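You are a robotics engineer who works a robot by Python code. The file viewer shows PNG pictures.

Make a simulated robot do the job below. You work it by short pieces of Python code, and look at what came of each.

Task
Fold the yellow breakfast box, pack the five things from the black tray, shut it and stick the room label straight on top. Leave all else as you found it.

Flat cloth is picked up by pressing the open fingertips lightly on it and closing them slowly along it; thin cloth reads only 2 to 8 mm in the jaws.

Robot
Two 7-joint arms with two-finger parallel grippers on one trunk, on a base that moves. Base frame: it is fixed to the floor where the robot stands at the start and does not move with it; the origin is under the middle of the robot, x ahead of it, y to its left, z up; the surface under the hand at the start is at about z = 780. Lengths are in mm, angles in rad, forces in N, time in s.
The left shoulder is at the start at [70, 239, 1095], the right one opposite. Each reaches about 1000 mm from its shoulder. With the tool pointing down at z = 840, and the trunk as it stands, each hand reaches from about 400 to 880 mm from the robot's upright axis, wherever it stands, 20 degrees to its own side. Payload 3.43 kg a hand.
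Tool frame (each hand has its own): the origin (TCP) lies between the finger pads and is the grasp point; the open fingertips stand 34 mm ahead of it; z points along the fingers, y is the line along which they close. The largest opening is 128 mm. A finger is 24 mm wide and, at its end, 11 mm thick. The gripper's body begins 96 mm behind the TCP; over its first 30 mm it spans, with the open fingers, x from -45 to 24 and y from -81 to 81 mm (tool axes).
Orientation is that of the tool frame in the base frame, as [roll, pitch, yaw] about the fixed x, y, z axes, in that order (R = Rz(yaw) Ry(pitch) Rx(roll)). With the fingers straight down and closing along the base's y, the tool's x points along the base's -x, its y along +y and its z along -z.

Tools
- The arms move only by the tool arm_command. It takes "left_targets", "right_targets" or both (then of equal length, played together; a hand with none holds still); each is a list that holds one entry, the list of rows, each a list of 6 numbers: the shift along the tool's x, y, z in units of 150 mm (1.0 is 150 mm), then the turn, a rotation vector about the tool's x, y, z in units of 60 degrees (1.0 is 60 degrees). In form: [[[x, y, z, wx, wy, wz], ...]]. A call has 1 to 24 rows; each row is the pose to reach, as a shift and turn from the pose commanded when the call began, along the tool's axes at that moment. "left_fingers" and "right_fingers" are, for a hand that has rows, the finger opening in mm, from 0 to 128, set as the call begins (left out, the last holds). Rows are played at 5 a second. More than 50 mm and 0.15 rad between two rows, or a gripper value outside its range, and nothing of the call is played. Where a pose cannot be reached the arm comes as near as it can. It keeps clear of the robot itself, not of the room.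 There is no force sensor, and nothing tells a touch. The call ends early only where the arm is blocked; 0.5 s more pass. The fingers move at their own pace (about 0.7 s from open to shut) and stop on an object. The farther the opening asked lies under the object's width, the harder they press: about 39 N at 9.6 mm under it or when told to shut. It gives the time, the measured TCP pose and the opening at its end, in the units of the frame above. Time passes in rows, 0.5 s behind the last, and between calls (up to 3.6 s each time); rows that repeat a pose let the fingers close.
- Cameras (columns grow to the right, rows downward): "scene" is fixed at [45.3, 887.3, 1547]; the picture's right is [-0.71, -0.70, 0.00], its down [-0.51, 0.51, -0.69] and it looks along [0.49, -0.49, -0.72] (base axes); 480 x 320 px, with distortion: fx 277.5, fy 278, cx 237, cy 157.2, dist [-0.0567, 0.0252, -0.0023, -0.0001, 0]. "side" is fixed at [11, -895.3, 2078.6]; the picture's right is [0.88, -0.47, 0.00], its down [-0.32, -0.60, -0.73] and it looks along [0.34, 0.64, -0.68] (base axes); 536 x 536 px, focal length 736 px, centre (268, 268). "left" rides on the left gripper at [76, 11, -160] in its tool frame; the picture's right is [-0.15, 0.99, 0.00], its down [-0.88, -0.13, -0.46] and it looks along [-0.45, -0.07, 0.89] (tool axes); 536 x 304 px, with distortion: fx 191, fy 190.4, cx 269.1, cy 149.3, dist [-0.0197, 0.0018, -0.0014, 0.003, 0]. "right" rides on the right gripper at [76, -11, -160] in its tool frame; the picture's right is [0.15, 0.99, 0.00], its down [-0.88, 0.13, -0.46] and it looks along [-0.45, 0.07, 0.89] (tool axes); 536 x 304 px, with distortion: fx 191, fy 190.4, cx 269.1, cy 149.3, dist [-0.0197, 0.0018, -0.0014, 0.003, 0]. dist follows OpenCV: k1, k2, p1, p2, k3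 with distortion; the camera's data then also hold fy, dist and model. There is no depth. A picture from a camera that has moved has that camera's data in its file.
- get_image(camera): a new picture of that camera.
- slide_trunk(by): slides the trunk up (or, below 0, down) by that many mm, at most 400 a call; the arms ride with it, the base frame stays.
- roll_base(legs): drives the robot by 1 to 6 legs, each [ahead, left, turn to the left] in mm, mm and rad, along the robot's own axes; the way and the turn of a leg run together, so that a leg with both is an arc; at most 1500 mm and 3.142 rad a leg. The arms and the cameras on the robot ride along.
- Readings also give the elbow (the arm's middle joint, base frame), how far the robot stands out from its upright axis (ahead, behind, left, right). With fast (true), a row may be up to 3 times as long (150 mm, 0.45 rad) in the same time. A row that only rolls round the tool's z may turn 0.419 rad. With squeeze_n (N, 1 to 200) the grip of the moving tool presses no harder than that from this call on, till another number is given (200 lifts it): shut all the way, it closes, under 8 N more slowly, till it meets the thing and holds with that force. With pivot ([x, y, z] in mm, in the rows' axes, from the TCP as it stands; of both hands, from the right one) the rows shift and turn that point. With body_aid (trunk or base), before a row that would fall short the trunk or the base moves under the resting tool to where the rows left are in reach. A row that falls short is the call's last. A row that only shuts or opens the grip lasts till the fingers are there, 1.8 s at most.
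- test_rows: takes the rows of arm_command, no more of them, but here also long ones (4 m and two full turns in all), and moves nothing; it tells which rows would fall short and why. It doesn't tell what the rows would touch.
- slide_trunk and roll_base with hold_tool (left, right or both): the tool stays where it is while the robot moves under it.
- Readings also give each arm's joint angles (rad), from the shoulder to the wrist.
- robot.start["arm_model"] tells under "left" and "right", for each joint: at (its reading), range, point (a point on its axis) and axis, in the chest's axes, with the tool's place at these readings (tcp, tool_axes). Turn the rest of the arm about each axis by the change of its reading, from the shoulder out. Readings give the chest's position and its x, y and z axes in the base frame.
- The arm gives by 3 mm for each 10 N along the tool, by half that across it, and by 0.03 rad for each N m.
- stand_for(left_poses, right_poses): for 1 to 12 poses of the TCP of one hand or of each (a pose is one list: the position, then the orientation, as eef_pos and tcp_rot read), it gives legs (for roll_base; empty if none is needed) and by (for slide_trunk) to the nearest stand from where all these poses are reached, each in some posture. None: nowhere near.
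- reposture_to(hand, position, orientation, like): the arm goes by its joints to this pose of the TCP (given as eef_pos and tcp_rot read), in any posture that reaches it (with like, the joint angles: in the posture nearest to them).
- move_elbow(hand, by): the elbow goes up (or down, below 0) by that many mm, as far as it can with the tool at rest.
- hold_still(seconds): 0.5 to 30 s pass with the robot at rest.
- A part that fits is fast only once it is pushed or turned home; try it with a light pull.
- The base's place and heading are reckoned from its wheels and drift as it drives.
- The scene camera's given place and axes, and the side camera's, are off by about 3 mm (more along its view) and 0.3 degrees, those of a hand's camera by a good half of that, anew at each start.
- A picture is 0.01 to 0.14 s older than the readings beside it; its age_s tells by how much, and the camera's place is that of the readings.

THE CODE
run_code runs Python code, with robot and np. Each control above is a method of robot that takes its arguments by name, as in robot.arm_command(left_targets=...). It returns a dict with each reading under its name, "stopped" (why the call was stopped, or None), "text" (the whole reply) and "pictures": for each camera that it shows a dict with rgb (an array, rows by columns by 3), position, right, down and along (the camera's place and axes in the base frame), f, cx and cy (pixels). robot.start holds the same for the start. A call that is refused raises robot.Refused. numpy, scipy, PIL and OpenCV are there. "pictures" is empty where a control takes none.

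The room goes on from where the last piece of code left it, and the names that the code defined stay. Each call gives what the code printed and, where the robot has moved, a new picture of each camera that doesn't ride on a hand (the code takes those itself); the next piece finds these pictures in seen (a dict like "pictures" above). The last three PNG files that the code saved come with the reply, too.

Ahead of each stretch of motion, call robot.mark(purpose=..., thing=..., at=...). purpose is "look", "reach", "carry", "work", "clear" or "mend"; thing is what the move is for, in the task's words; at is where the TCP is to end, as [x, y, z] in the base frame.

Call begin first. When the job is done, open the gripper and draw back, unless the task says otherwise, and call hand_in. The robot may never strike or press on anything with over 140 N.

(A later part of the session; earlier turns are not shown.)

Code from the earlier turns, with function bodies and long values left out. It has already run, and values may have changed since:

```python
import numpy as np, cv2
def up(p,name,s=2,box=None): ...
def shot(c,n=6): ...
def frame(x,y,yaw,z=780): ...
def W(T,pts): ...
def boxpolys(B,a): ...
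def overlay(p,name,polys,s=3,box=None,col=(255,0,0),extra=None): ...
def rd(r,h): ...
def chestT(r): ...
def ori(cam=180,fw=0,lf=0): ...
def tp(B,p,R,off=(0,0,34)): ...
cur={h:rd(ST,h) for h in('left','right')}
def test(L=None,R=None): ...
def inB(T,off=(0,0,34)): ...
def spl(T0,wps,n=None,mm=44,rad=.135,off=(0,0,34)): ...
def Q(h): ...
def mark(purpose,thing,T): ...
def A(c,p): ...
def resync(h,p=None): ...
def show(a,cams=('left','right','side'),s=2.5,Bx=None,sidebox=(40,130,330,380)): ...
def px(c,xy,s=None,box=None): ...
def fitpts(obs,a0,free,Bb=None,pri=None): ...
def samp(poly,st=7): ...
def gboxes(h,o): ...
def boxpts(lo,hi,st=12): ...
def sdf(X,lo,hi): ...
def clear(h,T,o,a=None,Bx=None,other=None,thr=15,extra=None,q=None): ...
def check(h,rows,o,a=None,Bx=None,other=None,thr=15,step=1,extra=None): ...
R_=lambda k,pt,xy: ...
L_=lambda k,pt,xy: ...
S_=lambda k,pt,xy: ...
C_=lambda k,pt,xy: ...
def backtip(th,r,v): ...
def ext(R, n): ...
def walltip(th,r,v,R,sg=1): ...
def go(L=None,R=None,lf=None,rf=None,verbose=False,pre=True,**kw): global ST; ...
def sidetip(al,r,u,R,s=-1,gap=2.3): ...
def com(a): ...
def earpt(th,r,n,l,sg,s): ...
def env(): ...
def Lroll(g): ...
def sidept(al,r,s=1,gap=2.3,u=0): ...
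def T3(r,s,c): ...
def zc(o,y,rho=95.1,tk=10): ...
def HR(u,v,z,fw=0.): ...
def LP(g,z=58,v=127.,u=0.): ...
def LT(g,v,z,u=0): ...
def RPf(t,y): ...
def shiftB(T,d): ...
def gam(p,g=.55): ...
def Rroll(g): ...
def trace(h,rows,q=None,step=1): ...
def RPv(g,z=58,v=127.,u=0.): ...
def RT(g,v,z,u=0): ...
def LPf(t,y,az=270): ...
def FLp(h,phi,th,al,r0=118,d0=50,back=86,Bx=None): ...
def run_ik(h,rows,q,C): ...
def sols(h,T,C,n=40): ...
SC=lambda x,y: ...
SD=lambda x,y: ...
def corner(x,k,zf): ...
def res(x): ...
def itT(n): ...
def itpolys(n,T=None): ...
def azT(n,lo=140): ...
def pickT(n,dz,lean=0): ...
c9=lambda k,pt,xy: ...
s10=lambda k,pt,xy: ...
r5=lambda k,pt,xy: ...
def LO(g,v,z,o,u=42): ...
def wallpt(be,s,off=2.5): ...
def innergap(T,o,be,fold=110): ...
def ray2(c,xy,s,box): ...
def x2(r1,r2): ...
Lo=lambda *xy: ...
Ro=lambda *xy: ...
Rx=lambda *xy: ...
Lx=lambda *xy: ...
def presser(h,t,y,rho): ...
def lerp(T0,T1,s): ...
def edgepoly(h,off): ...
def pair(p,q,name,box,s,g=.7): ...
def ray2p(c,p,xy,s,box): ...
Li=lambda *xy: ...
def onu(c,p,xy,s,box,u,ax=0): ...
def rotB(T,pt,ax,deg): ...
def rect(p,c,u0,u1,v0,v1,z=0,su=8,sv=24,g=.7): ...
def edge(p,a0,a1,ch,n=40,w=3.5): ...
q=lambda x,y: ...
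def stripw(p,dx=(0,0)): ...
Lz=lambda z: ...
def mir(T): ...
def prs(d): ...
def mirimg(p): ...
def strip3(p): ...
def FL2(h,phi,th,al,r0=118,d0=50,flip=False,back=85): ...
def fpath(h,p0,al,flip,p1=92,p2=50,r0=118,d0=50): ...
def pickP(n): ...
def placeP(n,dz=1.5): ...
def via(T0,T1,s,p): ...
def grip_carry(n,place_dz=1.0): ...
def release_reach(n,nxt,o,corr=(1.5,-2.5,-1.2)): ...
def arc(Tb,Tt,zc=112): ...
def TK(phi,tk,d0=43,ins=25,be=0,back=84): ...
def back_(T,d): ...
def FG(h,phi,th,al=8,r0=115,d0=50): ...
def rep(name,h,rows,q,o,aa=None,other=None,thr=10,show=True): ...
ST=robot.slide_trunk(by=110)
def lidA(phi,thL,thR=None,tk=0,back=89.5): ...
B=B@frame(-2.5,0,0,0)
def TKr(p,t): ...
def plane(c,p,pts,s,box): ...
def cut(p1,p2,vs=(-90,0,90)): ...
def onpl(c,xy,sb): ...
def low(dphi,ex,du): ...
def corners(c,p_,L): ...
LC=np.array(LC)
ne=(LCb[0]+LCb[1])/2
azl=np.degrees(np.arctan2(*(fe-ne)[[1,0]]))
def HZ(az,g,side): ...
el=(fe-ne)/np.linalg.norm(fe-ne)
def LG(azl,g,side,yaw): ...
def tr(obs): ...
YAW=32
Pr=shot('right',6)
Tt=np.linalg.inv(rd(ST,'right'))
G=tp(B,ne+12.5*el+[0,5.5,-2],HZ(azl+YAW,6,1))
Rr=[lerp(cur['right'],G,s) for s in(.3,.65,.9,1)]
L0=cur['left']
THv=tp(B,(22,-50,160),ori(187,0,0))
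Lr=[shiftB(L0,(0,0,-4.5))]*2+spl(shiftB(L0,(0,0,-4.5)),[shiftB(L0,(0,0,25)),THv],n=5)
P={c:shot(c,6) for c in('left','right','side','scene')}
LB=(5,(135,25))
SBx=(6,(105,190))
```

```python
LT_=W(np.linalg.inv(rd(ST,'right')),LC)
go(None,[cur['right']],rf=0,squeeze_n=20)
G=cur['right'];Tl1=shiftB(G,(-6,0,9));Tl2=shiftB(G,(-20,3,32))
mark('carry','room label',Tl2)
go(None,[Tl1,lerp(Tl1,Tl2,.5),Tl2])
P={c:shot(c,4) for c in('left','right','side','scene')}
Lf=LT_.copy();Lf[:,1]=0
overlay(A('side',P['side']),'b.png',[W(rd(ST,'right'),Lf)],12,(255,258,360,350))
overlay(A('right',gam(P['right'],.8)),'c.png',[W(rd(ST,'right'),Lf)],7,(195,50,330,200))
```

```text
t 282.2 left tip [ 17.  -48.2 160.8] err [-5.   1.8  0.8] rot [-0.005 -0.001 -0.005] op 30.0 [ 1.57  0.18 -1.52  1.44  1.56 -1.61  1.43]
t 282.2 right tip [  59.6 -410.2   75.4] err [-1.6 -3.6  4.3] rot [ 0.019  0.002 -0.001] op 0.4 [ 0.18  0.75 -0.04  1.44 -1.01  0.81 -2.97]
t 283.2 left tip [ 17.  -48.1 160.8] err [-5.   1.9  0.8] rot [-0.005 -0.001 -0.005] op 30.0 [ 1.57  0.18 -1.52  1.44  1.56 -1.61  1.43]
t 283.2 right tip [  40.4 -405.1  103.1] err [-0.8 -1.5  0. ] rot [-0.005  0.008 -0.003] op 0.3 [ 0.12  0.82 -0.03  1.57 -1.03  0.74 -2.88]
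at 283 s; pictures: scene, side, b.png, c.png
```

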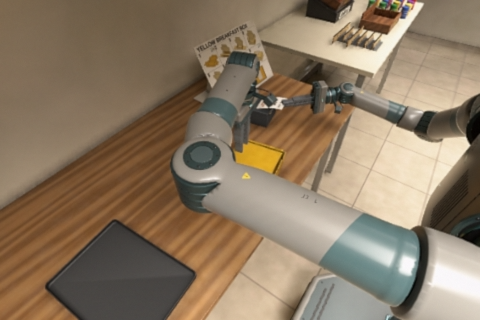

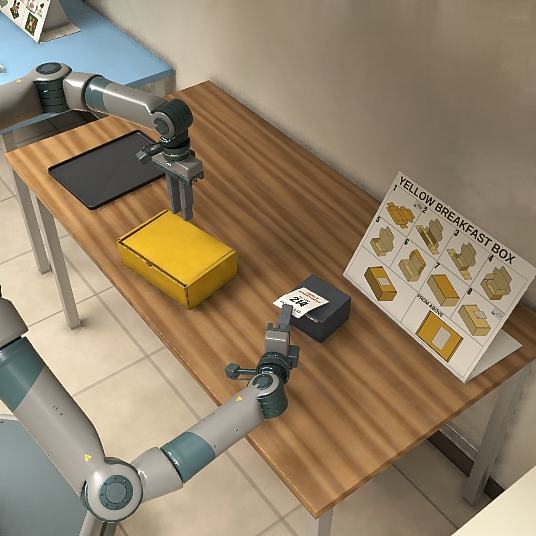

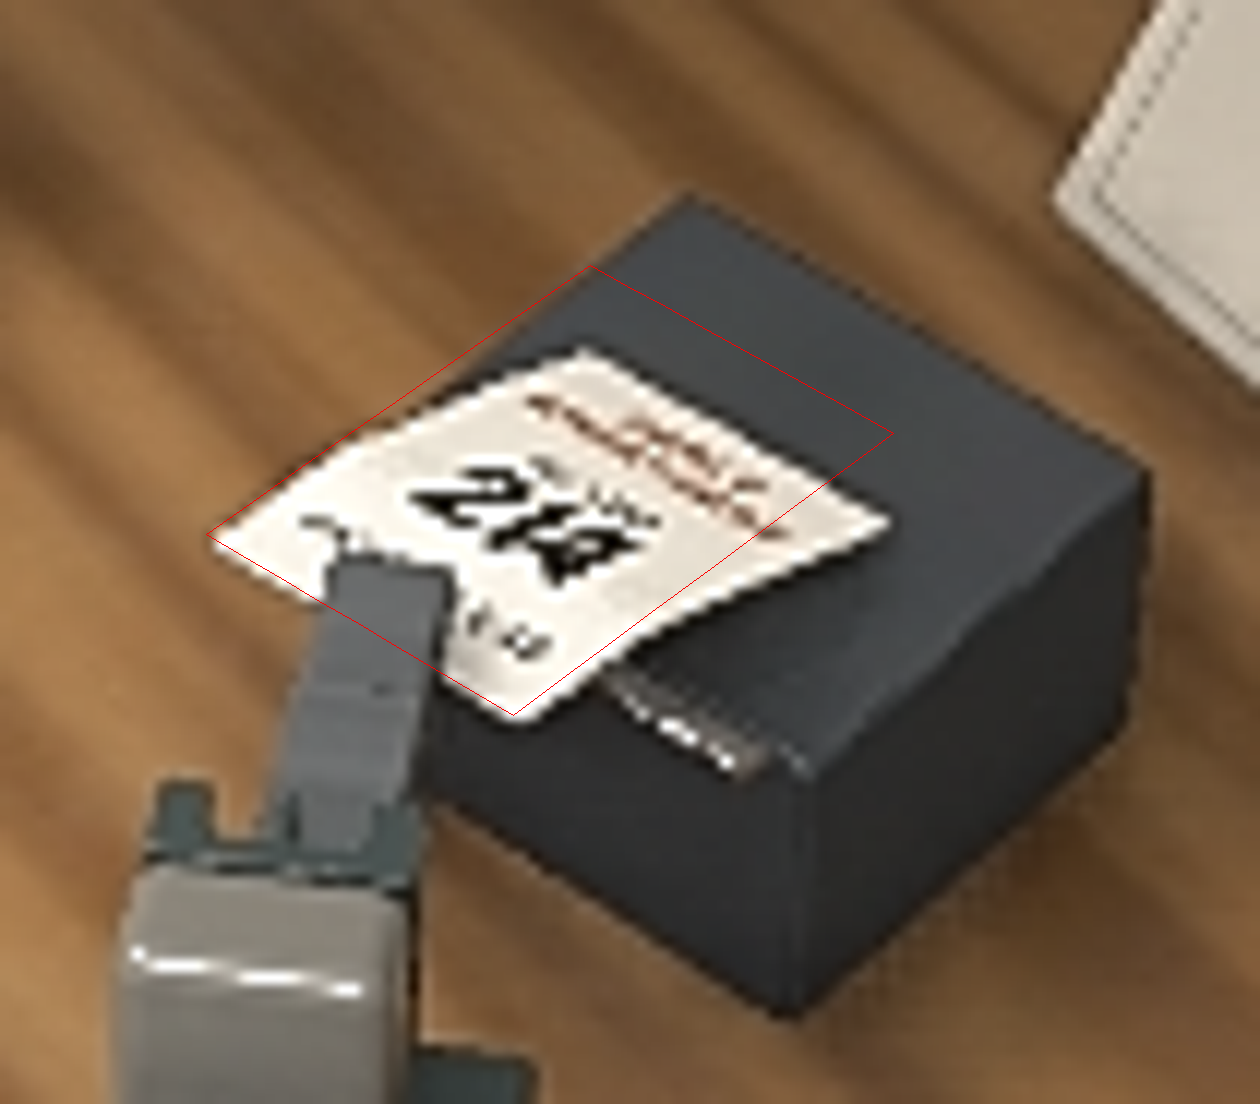

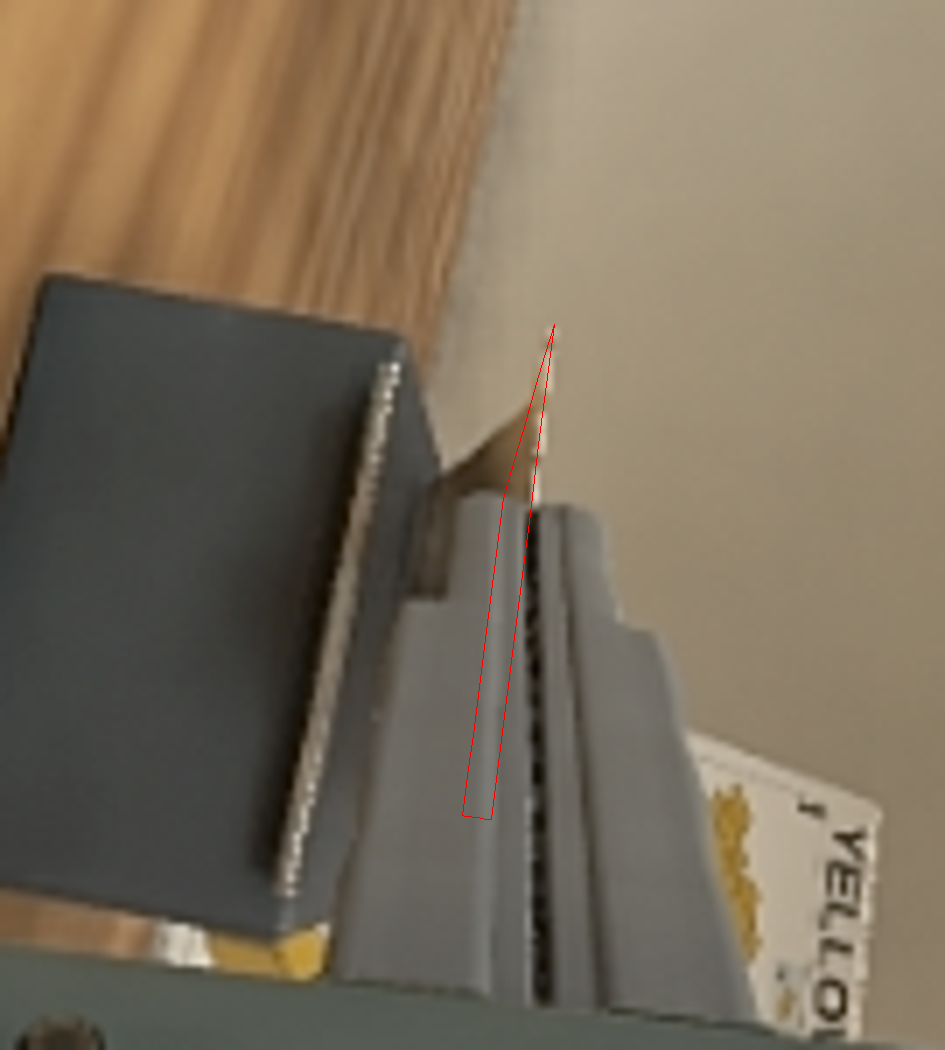

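```python
B0=B.copy();B=B@frame(-12,-47.5,np.radians(7.1),0);Bi=np.linalg.inv(B)
def LP(z,g,du=0,dv=0,yaw=0):
    "right TCP pose for the label with its grip point at height z"
    return tp(B,(-56+11+du,-16+2.5+dv,z),LG(yaw,g,1,32.2))
T0=cur['right'];Th=LP(148,2,du=2);print(inB(T0),inB(Th))
Rr=spl(T0,[shiftB(T0,(-8,12,30)),via(T0,Th,.55,(-25,-190,158)),Th],n=10,rad=.12,mm=42)
TH2=tp(B,(8,-16,186),ori(180,0,0))
Lr=spl(cur['left'],[TH2],n=4)
C2=chestT(ST);trace('right',Rr,step=3)
check('right',Rr,0,lidA(0,88,88,87),other=(TH2,30),thr=20,step=3)
test(Lr+[Lr[-1]]*(len(Rr)-4),Rr);
```

```text
[   8.708 -359.954  103.11 ] [-43.  -13.5 148. ]
0 [  -0. -345.  135.] [ 0.1   0.84 -0.02  1.68 -1.09  0.69 -2.76] e0 [-560. -440.  132.]
3 [ -19. -237.  156.] [ 0.05  0.9  -0.2   1.99 -1.35  0.36 -2.45] e0 [-576. -450.  144.]
6 [ -33. -125.  157.] [ 0.06  0.72 -0.31  2.18 -2.13  0.38 -1.81] e0 [-563. -396.   88.]
9 [-43. -14. 148.] [ 0.01  0.39 -0.35  2.26 -2.46  0.56 -1.77] e0 [-556. -272.   14.]
0 [  -0. -345.  135.] 
3 [ -19. -237.  156.] 
6 [ -33. -125.  157.] 
9 [-43. -14. 148.] 
every row is in reach
at 283 s; pictures: scene, side
```

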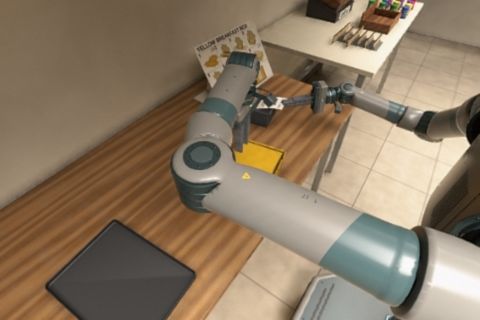

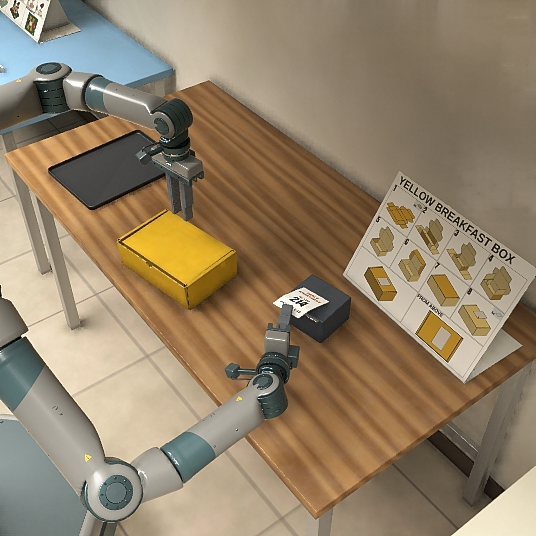

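```python
mark('carry','room label',Th)
go(Lr,Rr[:4])
P={c:shot(c,4) for c in('left','right','side','scene')}
overlay(A('side',P['side']),'b.png',[W(rd(ST,'right'),Lf)],8,(170,210,330,330))
overlay(A('right',gam(P['right'],.8)),'c.png',[W(rd(ST,'right'),Lf)],5,(135,20,330,200))
overlay(A('left',P['left']),'a.png',boxpolys(B,lidA(-1,88,88,87)),2.8)
```

```text
t 284.6 left tip [  5.6 -13.6 187.2] err [-2.4  2.4  1.2] rot [-0.005 -0.001 -0.004] op 30.0 [ 1.61  0.16 -1.51  1.49  1.6  -1.63  1.49]
t 284.6 right tip [ -19.1 -240.4  159.3] err [ 0.2 -3.9  3. ] rot [-0.004  0.001  0.001] op 0.3 [ 0.05  0.95 -0.23  2.   -1.26  0.32 -2.5 ]
at 285 s; pictures: scene, side, b.png, c.png, a.png
```

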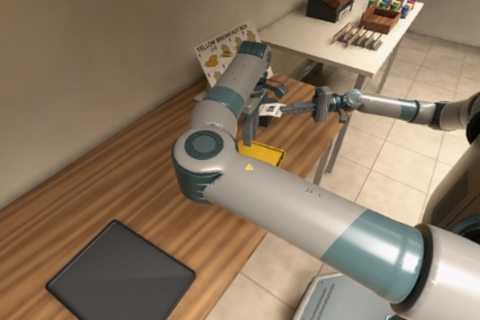

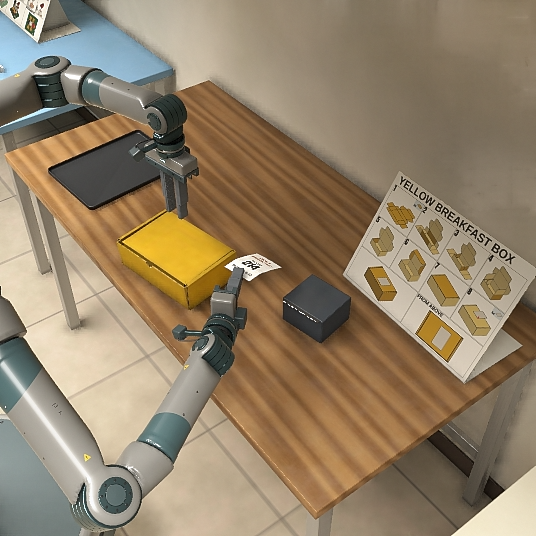

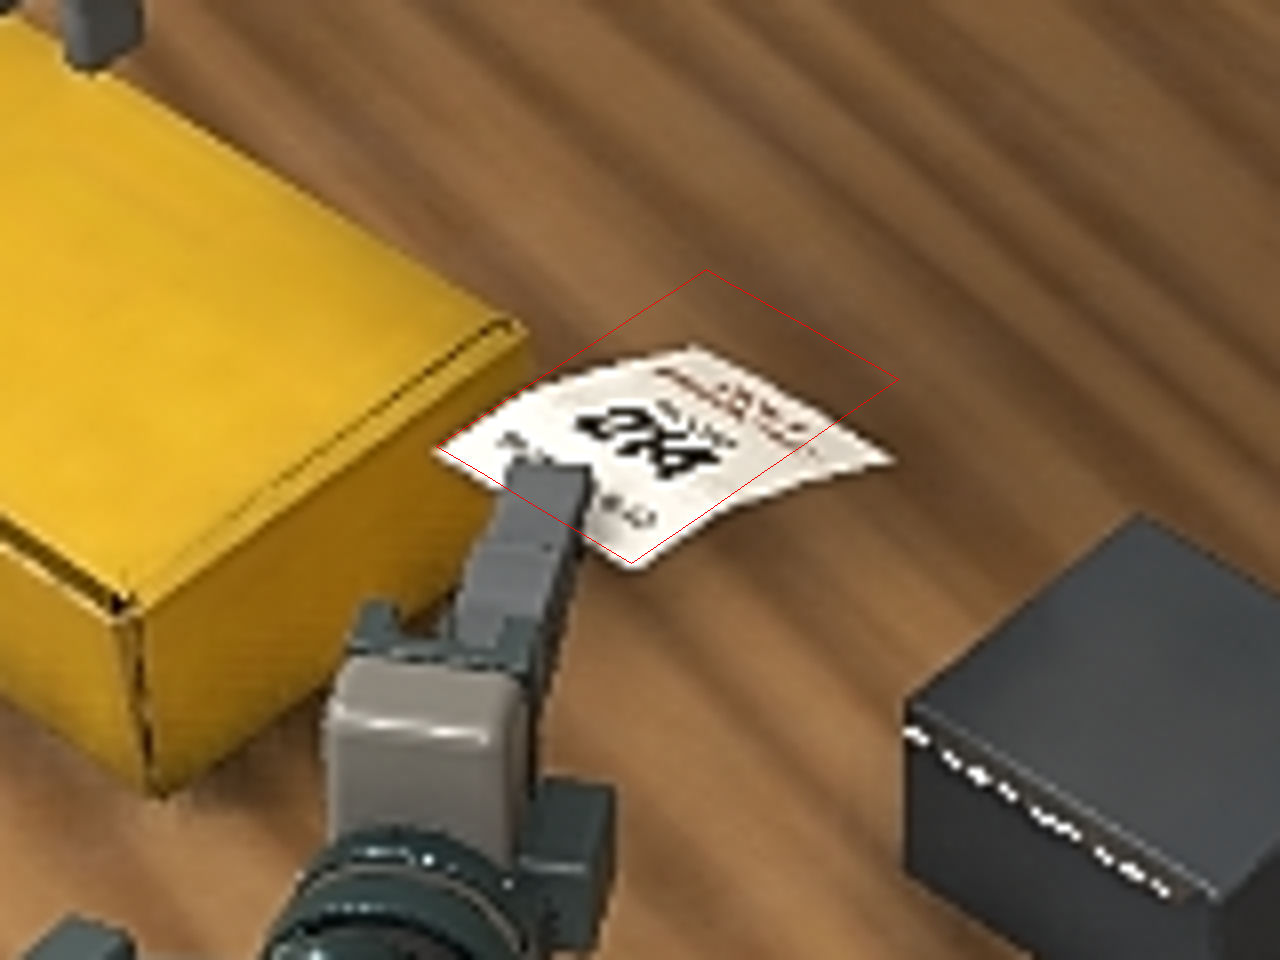

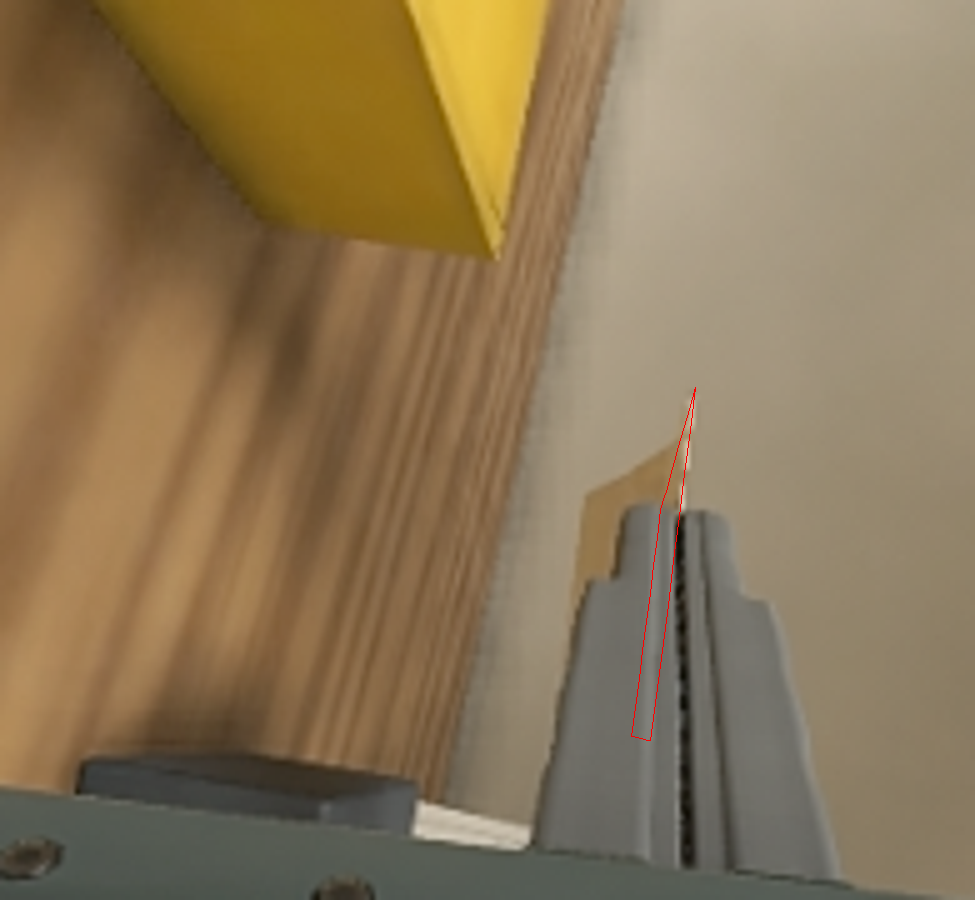

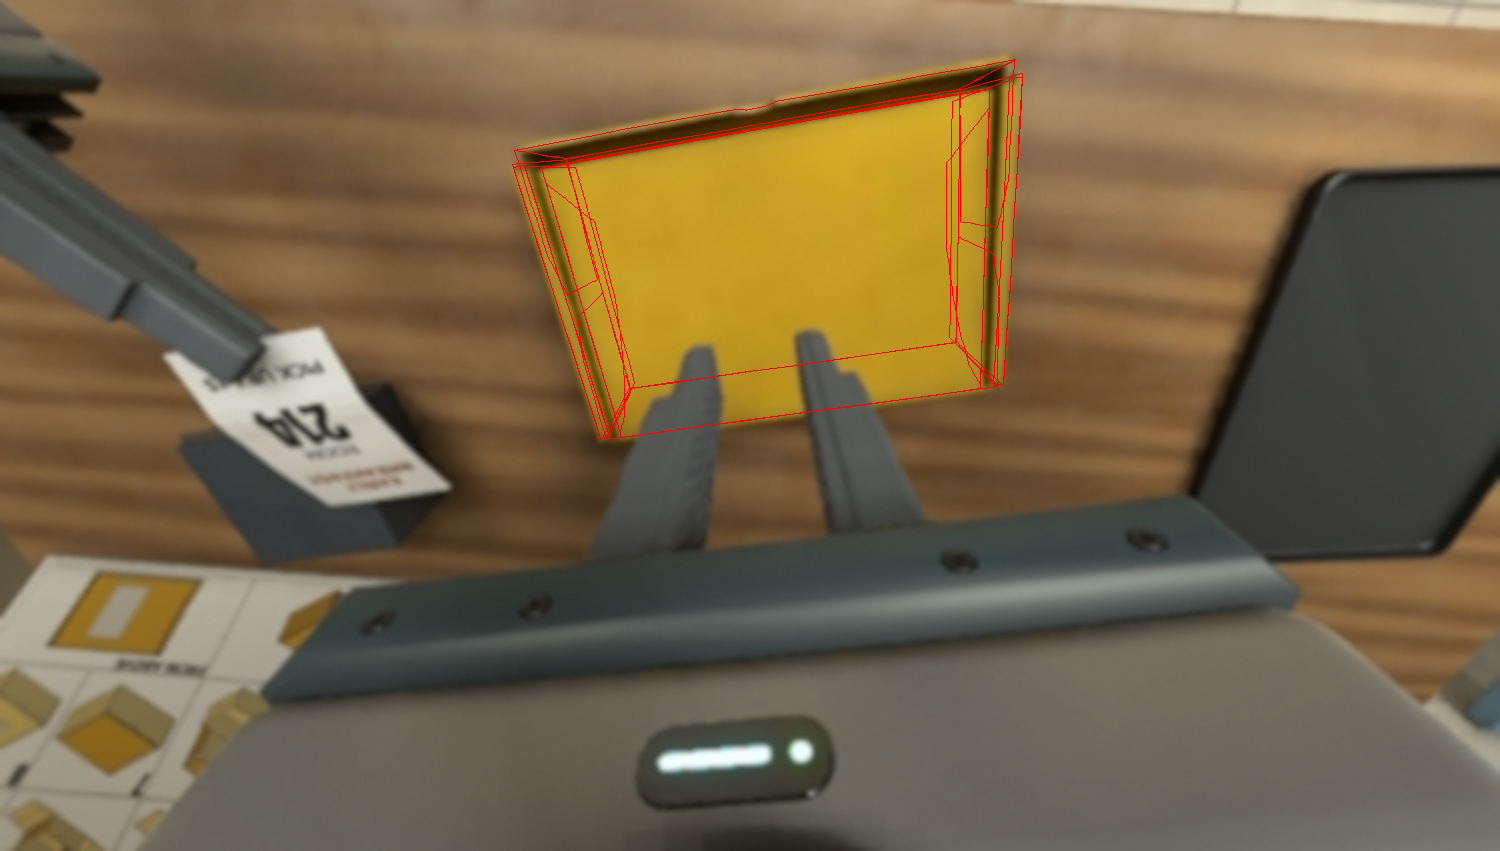

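```python
T0=cur['right'];Th=LP(131,8,du=7,dv=2.5)
Rr=spl(T0,[via(T0,Th,.6,(-32,-90,150)),Th],n=7,rad=.12,mm=42)
go(None,Rr)
P={c:shot(c,6) for c in('left','right','side')}
TG=W(B,[[-56,22,82],[-56,-54,82],[58,-54,82],[58,22,82]])
overlay(A('left',P['left']),'a.png',[TG],7,(170,10,380,180))
overlay(A('side',P['side']),'b.png',[TG],9,(105,195,250,315))
overlay(A('right',gam(P['right'],.8)),'c.png',[TG],5,(135,20,330,200))
```

```text
t 286.7 left tip [  5.5 -13.4 187.3] err [-2.5  2.6  1.3] rot [-0.005  0.    -0.008] op 30.0 [ 1.61  0.16 -1.51  1.48  1.6  -1.63  1.49]
t 286.7 right tip [-38.8 -13.6 132.4] err [-0.8 -2.6  1.4] rot [-0.002 -0.    -0.003] op 0.3 [ 0.03  0.4  -0.35  2.28 -2.5   0.66 -1.66]
at 287 s; pictures: scene, side, a.png, b.png, c.png
```

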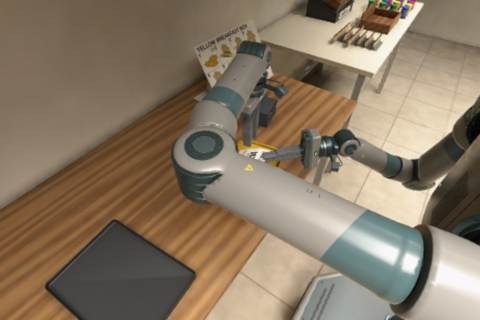

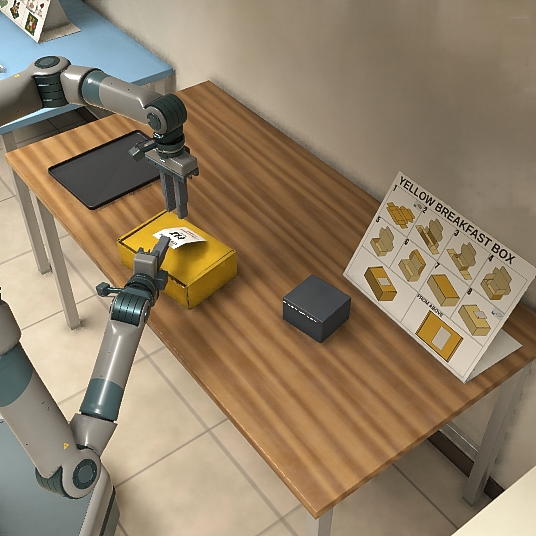

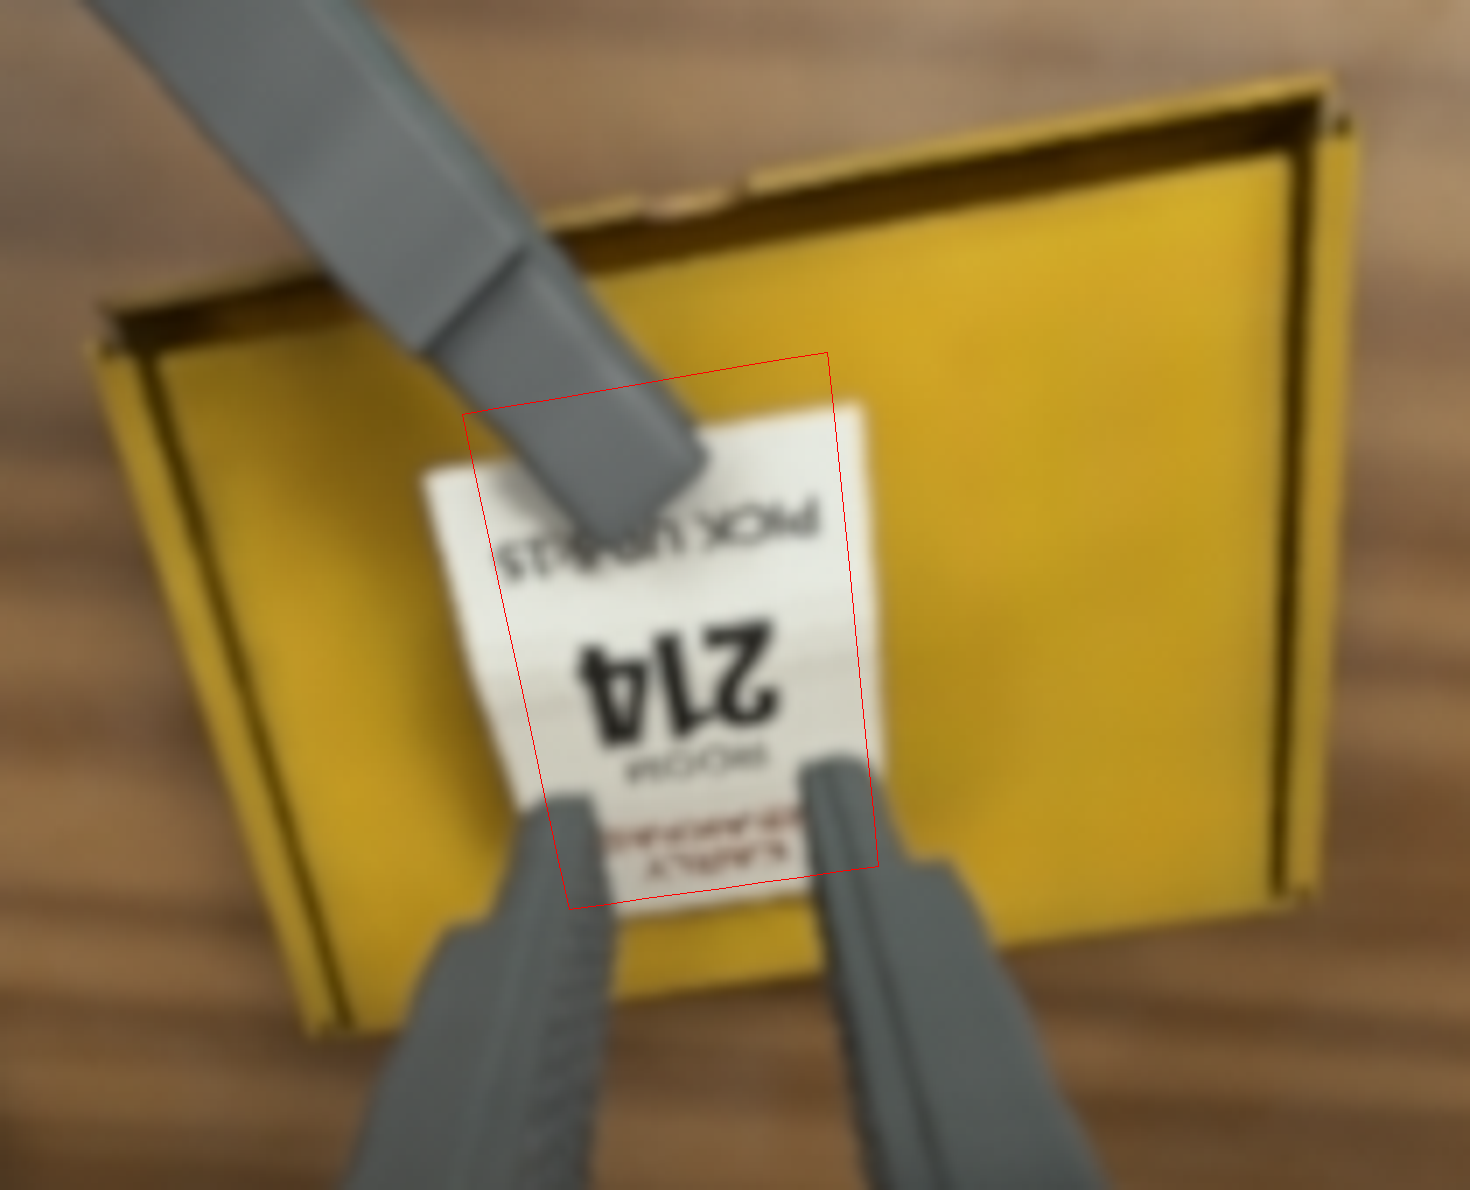

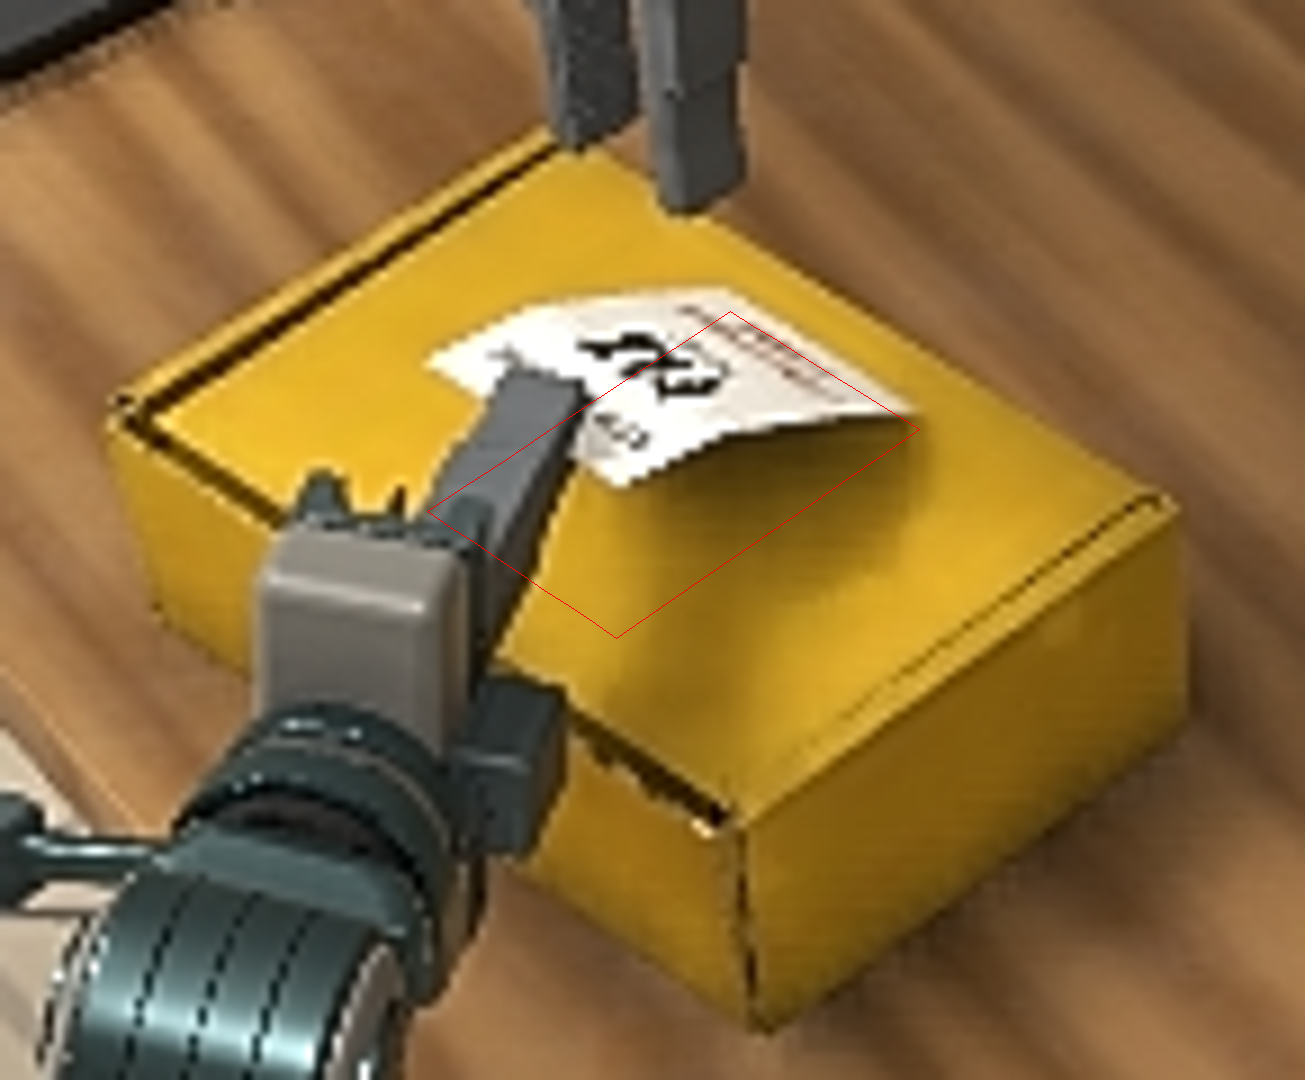

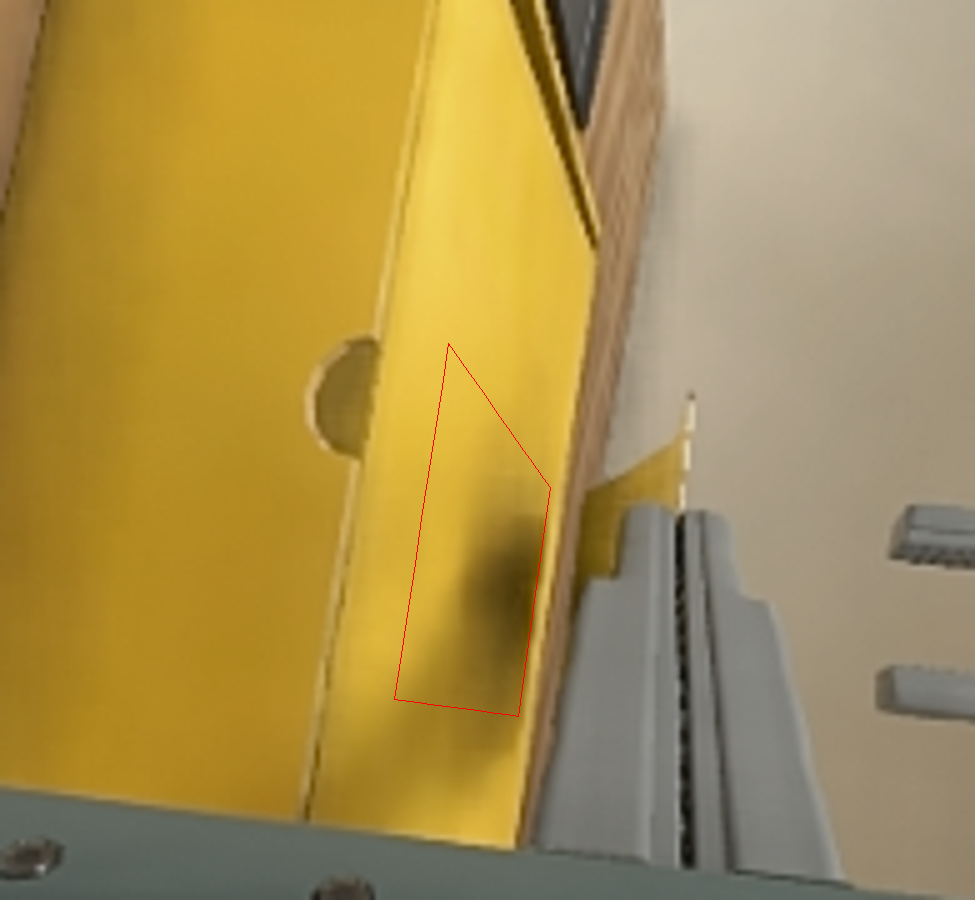

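```python
LB=(7,(170,10));SBx=(9,(105,195))
f=lambda xy,z:onu('left',P['left'],xy,*LB,z,2)
hd=lambda p,q:round(np.degrees(np.arctan2(p[0]-q[0],q[1]-p[1])),2)
n1,n2=f((420,472),133.9),f((863,402),133.9);print('near',n1,n2,hd(n1,n2),np.linalg.norm(n1-n2))
f1,f2=f((620,917),93),f((812,890),93);print('far',f1,f2,hd(f1,f2))
l=[f(xy,z) for xy,z in[((158,357),78),((1290,148),78),((352,1033),82),((1275,905),82)]];print(l,hd(l[0],l[1]),hd(l[2],l[3]))
print('side walls',[round(np.degrees(np.arctan2(*(q_-p_)[[1,0]])),2) for p_,q_ in((f((88,347),82),f((305,1035),82)),(f((1358,122),82),f((1320,903),82)))])
tr([('left',(420,472),LB),('side',(620,492),SBx)]);tr([('left',(863,402),LB),('side',(422,362),SBx)])
tr([('side',(728,287),SBx),('right',(584,495),(5,(135,20)))])
print([onu('side',P['side'],xy,*SBx,93,2) for xy in[(728,287),(920,413)]],[onu('side',P['side'],xy,*SBx,82,2) for xy in[(1180,502),(548,128),(738,838)]])
```

```text
near [-50.5 -54.3 133.9] [-49.8  23.1 133.9] -0.52 77.40316530995358
far [ 57.  -40.5  93. ] [56.9  5.1 93. ] 0.13
[array([ -76.7, -114.8,   78. ]), array([-78.2, 114.5,  78. ]), array([  83.8, -116.3,   82. ]), array([ 82.8, 116.4,  82. ])] 0.37 0.25
side walls [np.float64(-0.56), np.float64(0.63)]
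[-50.1 -55.  131.1] [array([-0. ,  0.1]), array([-0.1,  0. ])]
[-49.6  23.4 131.1] [array([ 0. , -0.1]), array([ 0., -0.])]
[56.  20.  93.8] [array([-0.1, -0.1]), array([-0.1,  0.1])]
[array([56.4, 20.3, 93. ]), array([ 54.6, -58.5,  93. ])] [array([  84.7, -128.5,   82. ]), array([ 79.5, 122.2,  82. ]), array([ -86.8, -133.7,   82. ])]
at 287 s; pictures: none, as the robot has not moved
```

```python
Rr=[LP(z,8,du=du,dv=2.2,yaw=.5) for z,du in((121,9.5),(112,7.2),(103,5),(96.5,4),(94,3.7))]
TP1=tp(B,(42,-18.5,96),ori(180,0,0))
Lr=spl(cur['left'],[tp(B,(36,-18,140),ori(180,0,0)),TP1],n=5)
mark('carry','room label',Rr[-1])
go(Lr,Rr)
P={c:shot(c,6) for c in('left','right','side')}
TG=W(B,[[-55,22,80],[-55,-54,80],[59,-54,82],[59,22,82]])
overlay(A('left',P['left']),'a.png',[TG],4.5,(110,0,440,210))
overlay(A('side',P['side']),'b.png',[TG],9,(105,195,250,315))
overlay(A('right',gam(P['right'],.8)),'c.png',[TG],7,(195,50,330,200))
```

```text
t 288.3 left tip [ 41.7 -18.6  94.5] err [-0.3 -0.1 -1.5] rot [-0.005  0.    -0.008] op 30.0 [ 1.48  0.13 -1.57  1.34  1.49 -1.54  1.38]
t 288.3 right tip [-41.9 -13.3  95.3] err [-0.6 -2.   1.3] rot [-0.005  0.01  -0.003] op 0.3 [-0.    0.43 -0.39  2.21 -2.46  0.56 -1.72]
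at 288 s; pictures: scene, side, a.png, b.png, c.png
```

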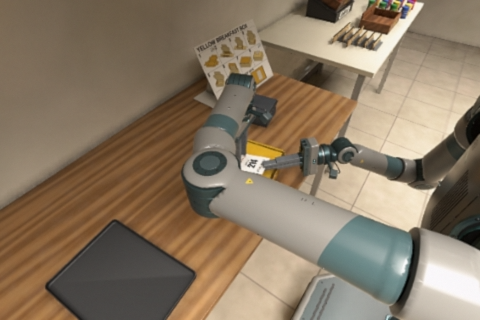

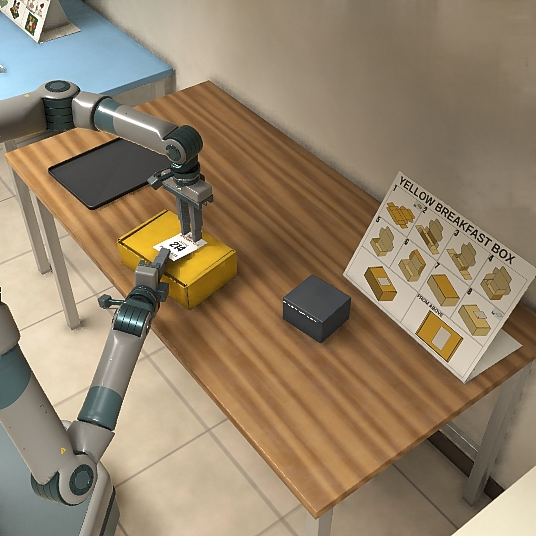

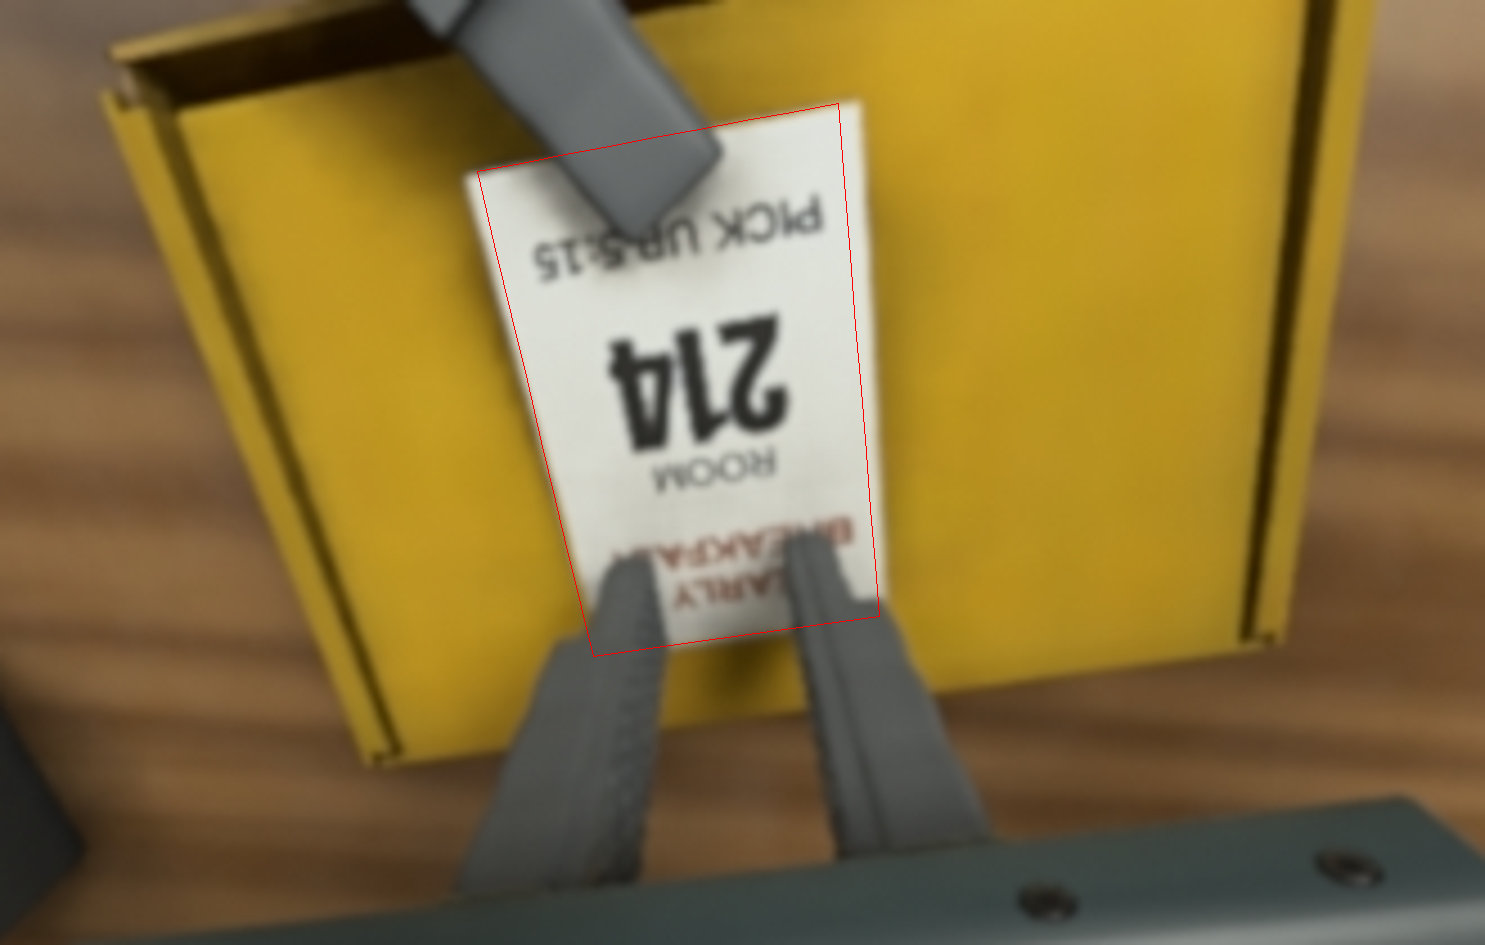

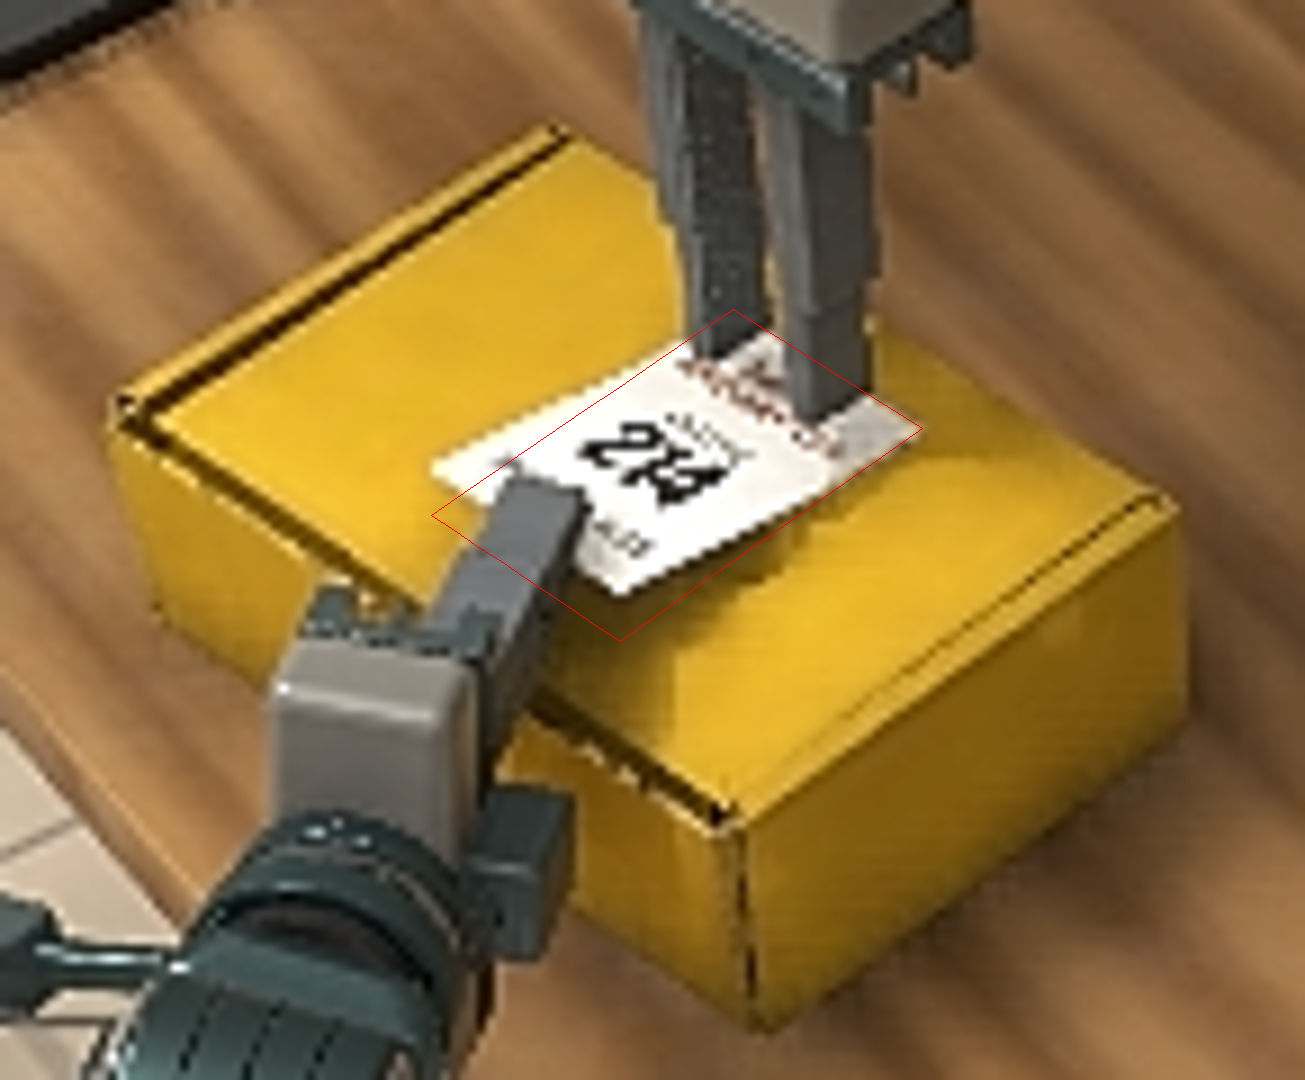

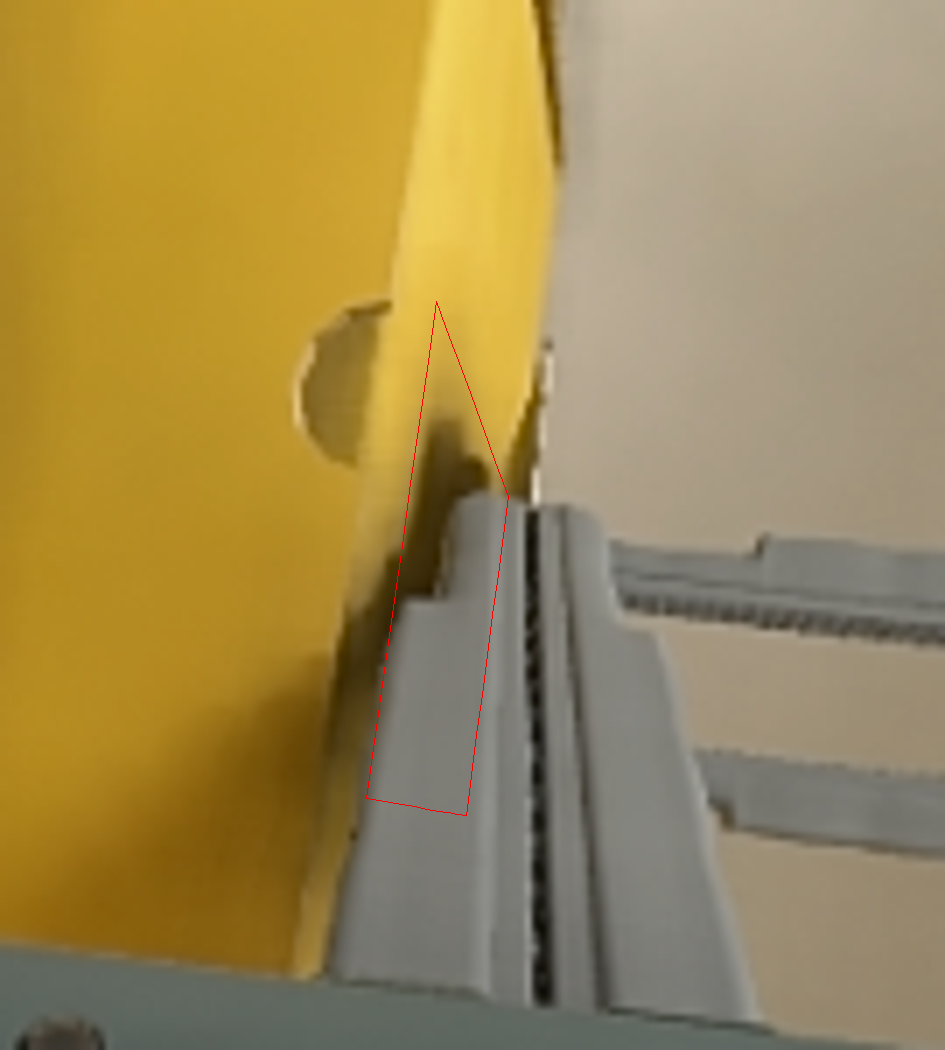

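```python
TP=tp(B,(42.5,-18,76),ori(180,0,0))
mark('work','room label',TP)
go([shiftB(TP,(0,0,9)),shiftB(TP,(0,0,3)),TP,TP],None)
T0=cur['right'];T1=shiftB(T0,(0,0,3.5))
Tend=shiftB(back_(T1,110),(0,-35,22))
Rr=[T1,back_(T1,14),back_(T1,40)]+[lerp(back_(T1,40),Tend,s) for s in(.55,1)]
qs,w,mm,pt=run_ik('right',Rr,Q('right'),chestT(ST));print(w,mm,qs[-1].round(2))
if w>1 or mm<.03:
    Tend=shiftB(back_(T1,60),(0,-70,22));Rr=Rr[:3]+[lerp(back_(T1,40),Tend,s) for s in(.55,1)]
    qs,w,mm,pt=run_ik('right',Rr,Q('right'),chestT(ST));print(w,mm,qs[-1].round(2))
mark('clear','room label',Tend)
go(None,Rr,rf=9)
P={c:shot(c,6) for c in('left','right','side')}
overlay(A('left',P['left']),'a.png',[TG],4.5,(110,0,440,210))
overlay(A('side',P['side']),'b.png',[TG],9,(105,195,250,315))
up(gam(P['right'],.8),'c.png',5,(135,0,330,200))
```

```text
t 289.2 left tip [ 40.2 -16.7  80.5] err [-2.3  1.3  4.5] rot [-0.004 -0.007 -0.005] op 29.8 [ 1.48  0.13 -1.6   1.34  1.48 -1.51  1.38]
t 289.2 right tip [-41.2 -13.2  95.6] err [ 0.1 -1.9  1.6] rot [-0.004  0.007 -0.004] op 0.3 [ 0.    0.43 -0.39  2.21 -2.47  0.56 -1.72]
0.0003100011666979997 0.12355362121627689 [-0.24  0.76 -0.2   2.39 -2.28  0.39 -1.68]
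Traceback (most recent call last):
  File "code239", line 12, in <module>
    go(None,Rr,rf=9)
    ~~^^^^^^^^^^^^^^
  File "code50", line 16, in go
    r=robot.arm_command(**a);ST=r
Refused: row 4 steps farther than a row can; nothing moved
at 289 s; pictures: scene, side
```

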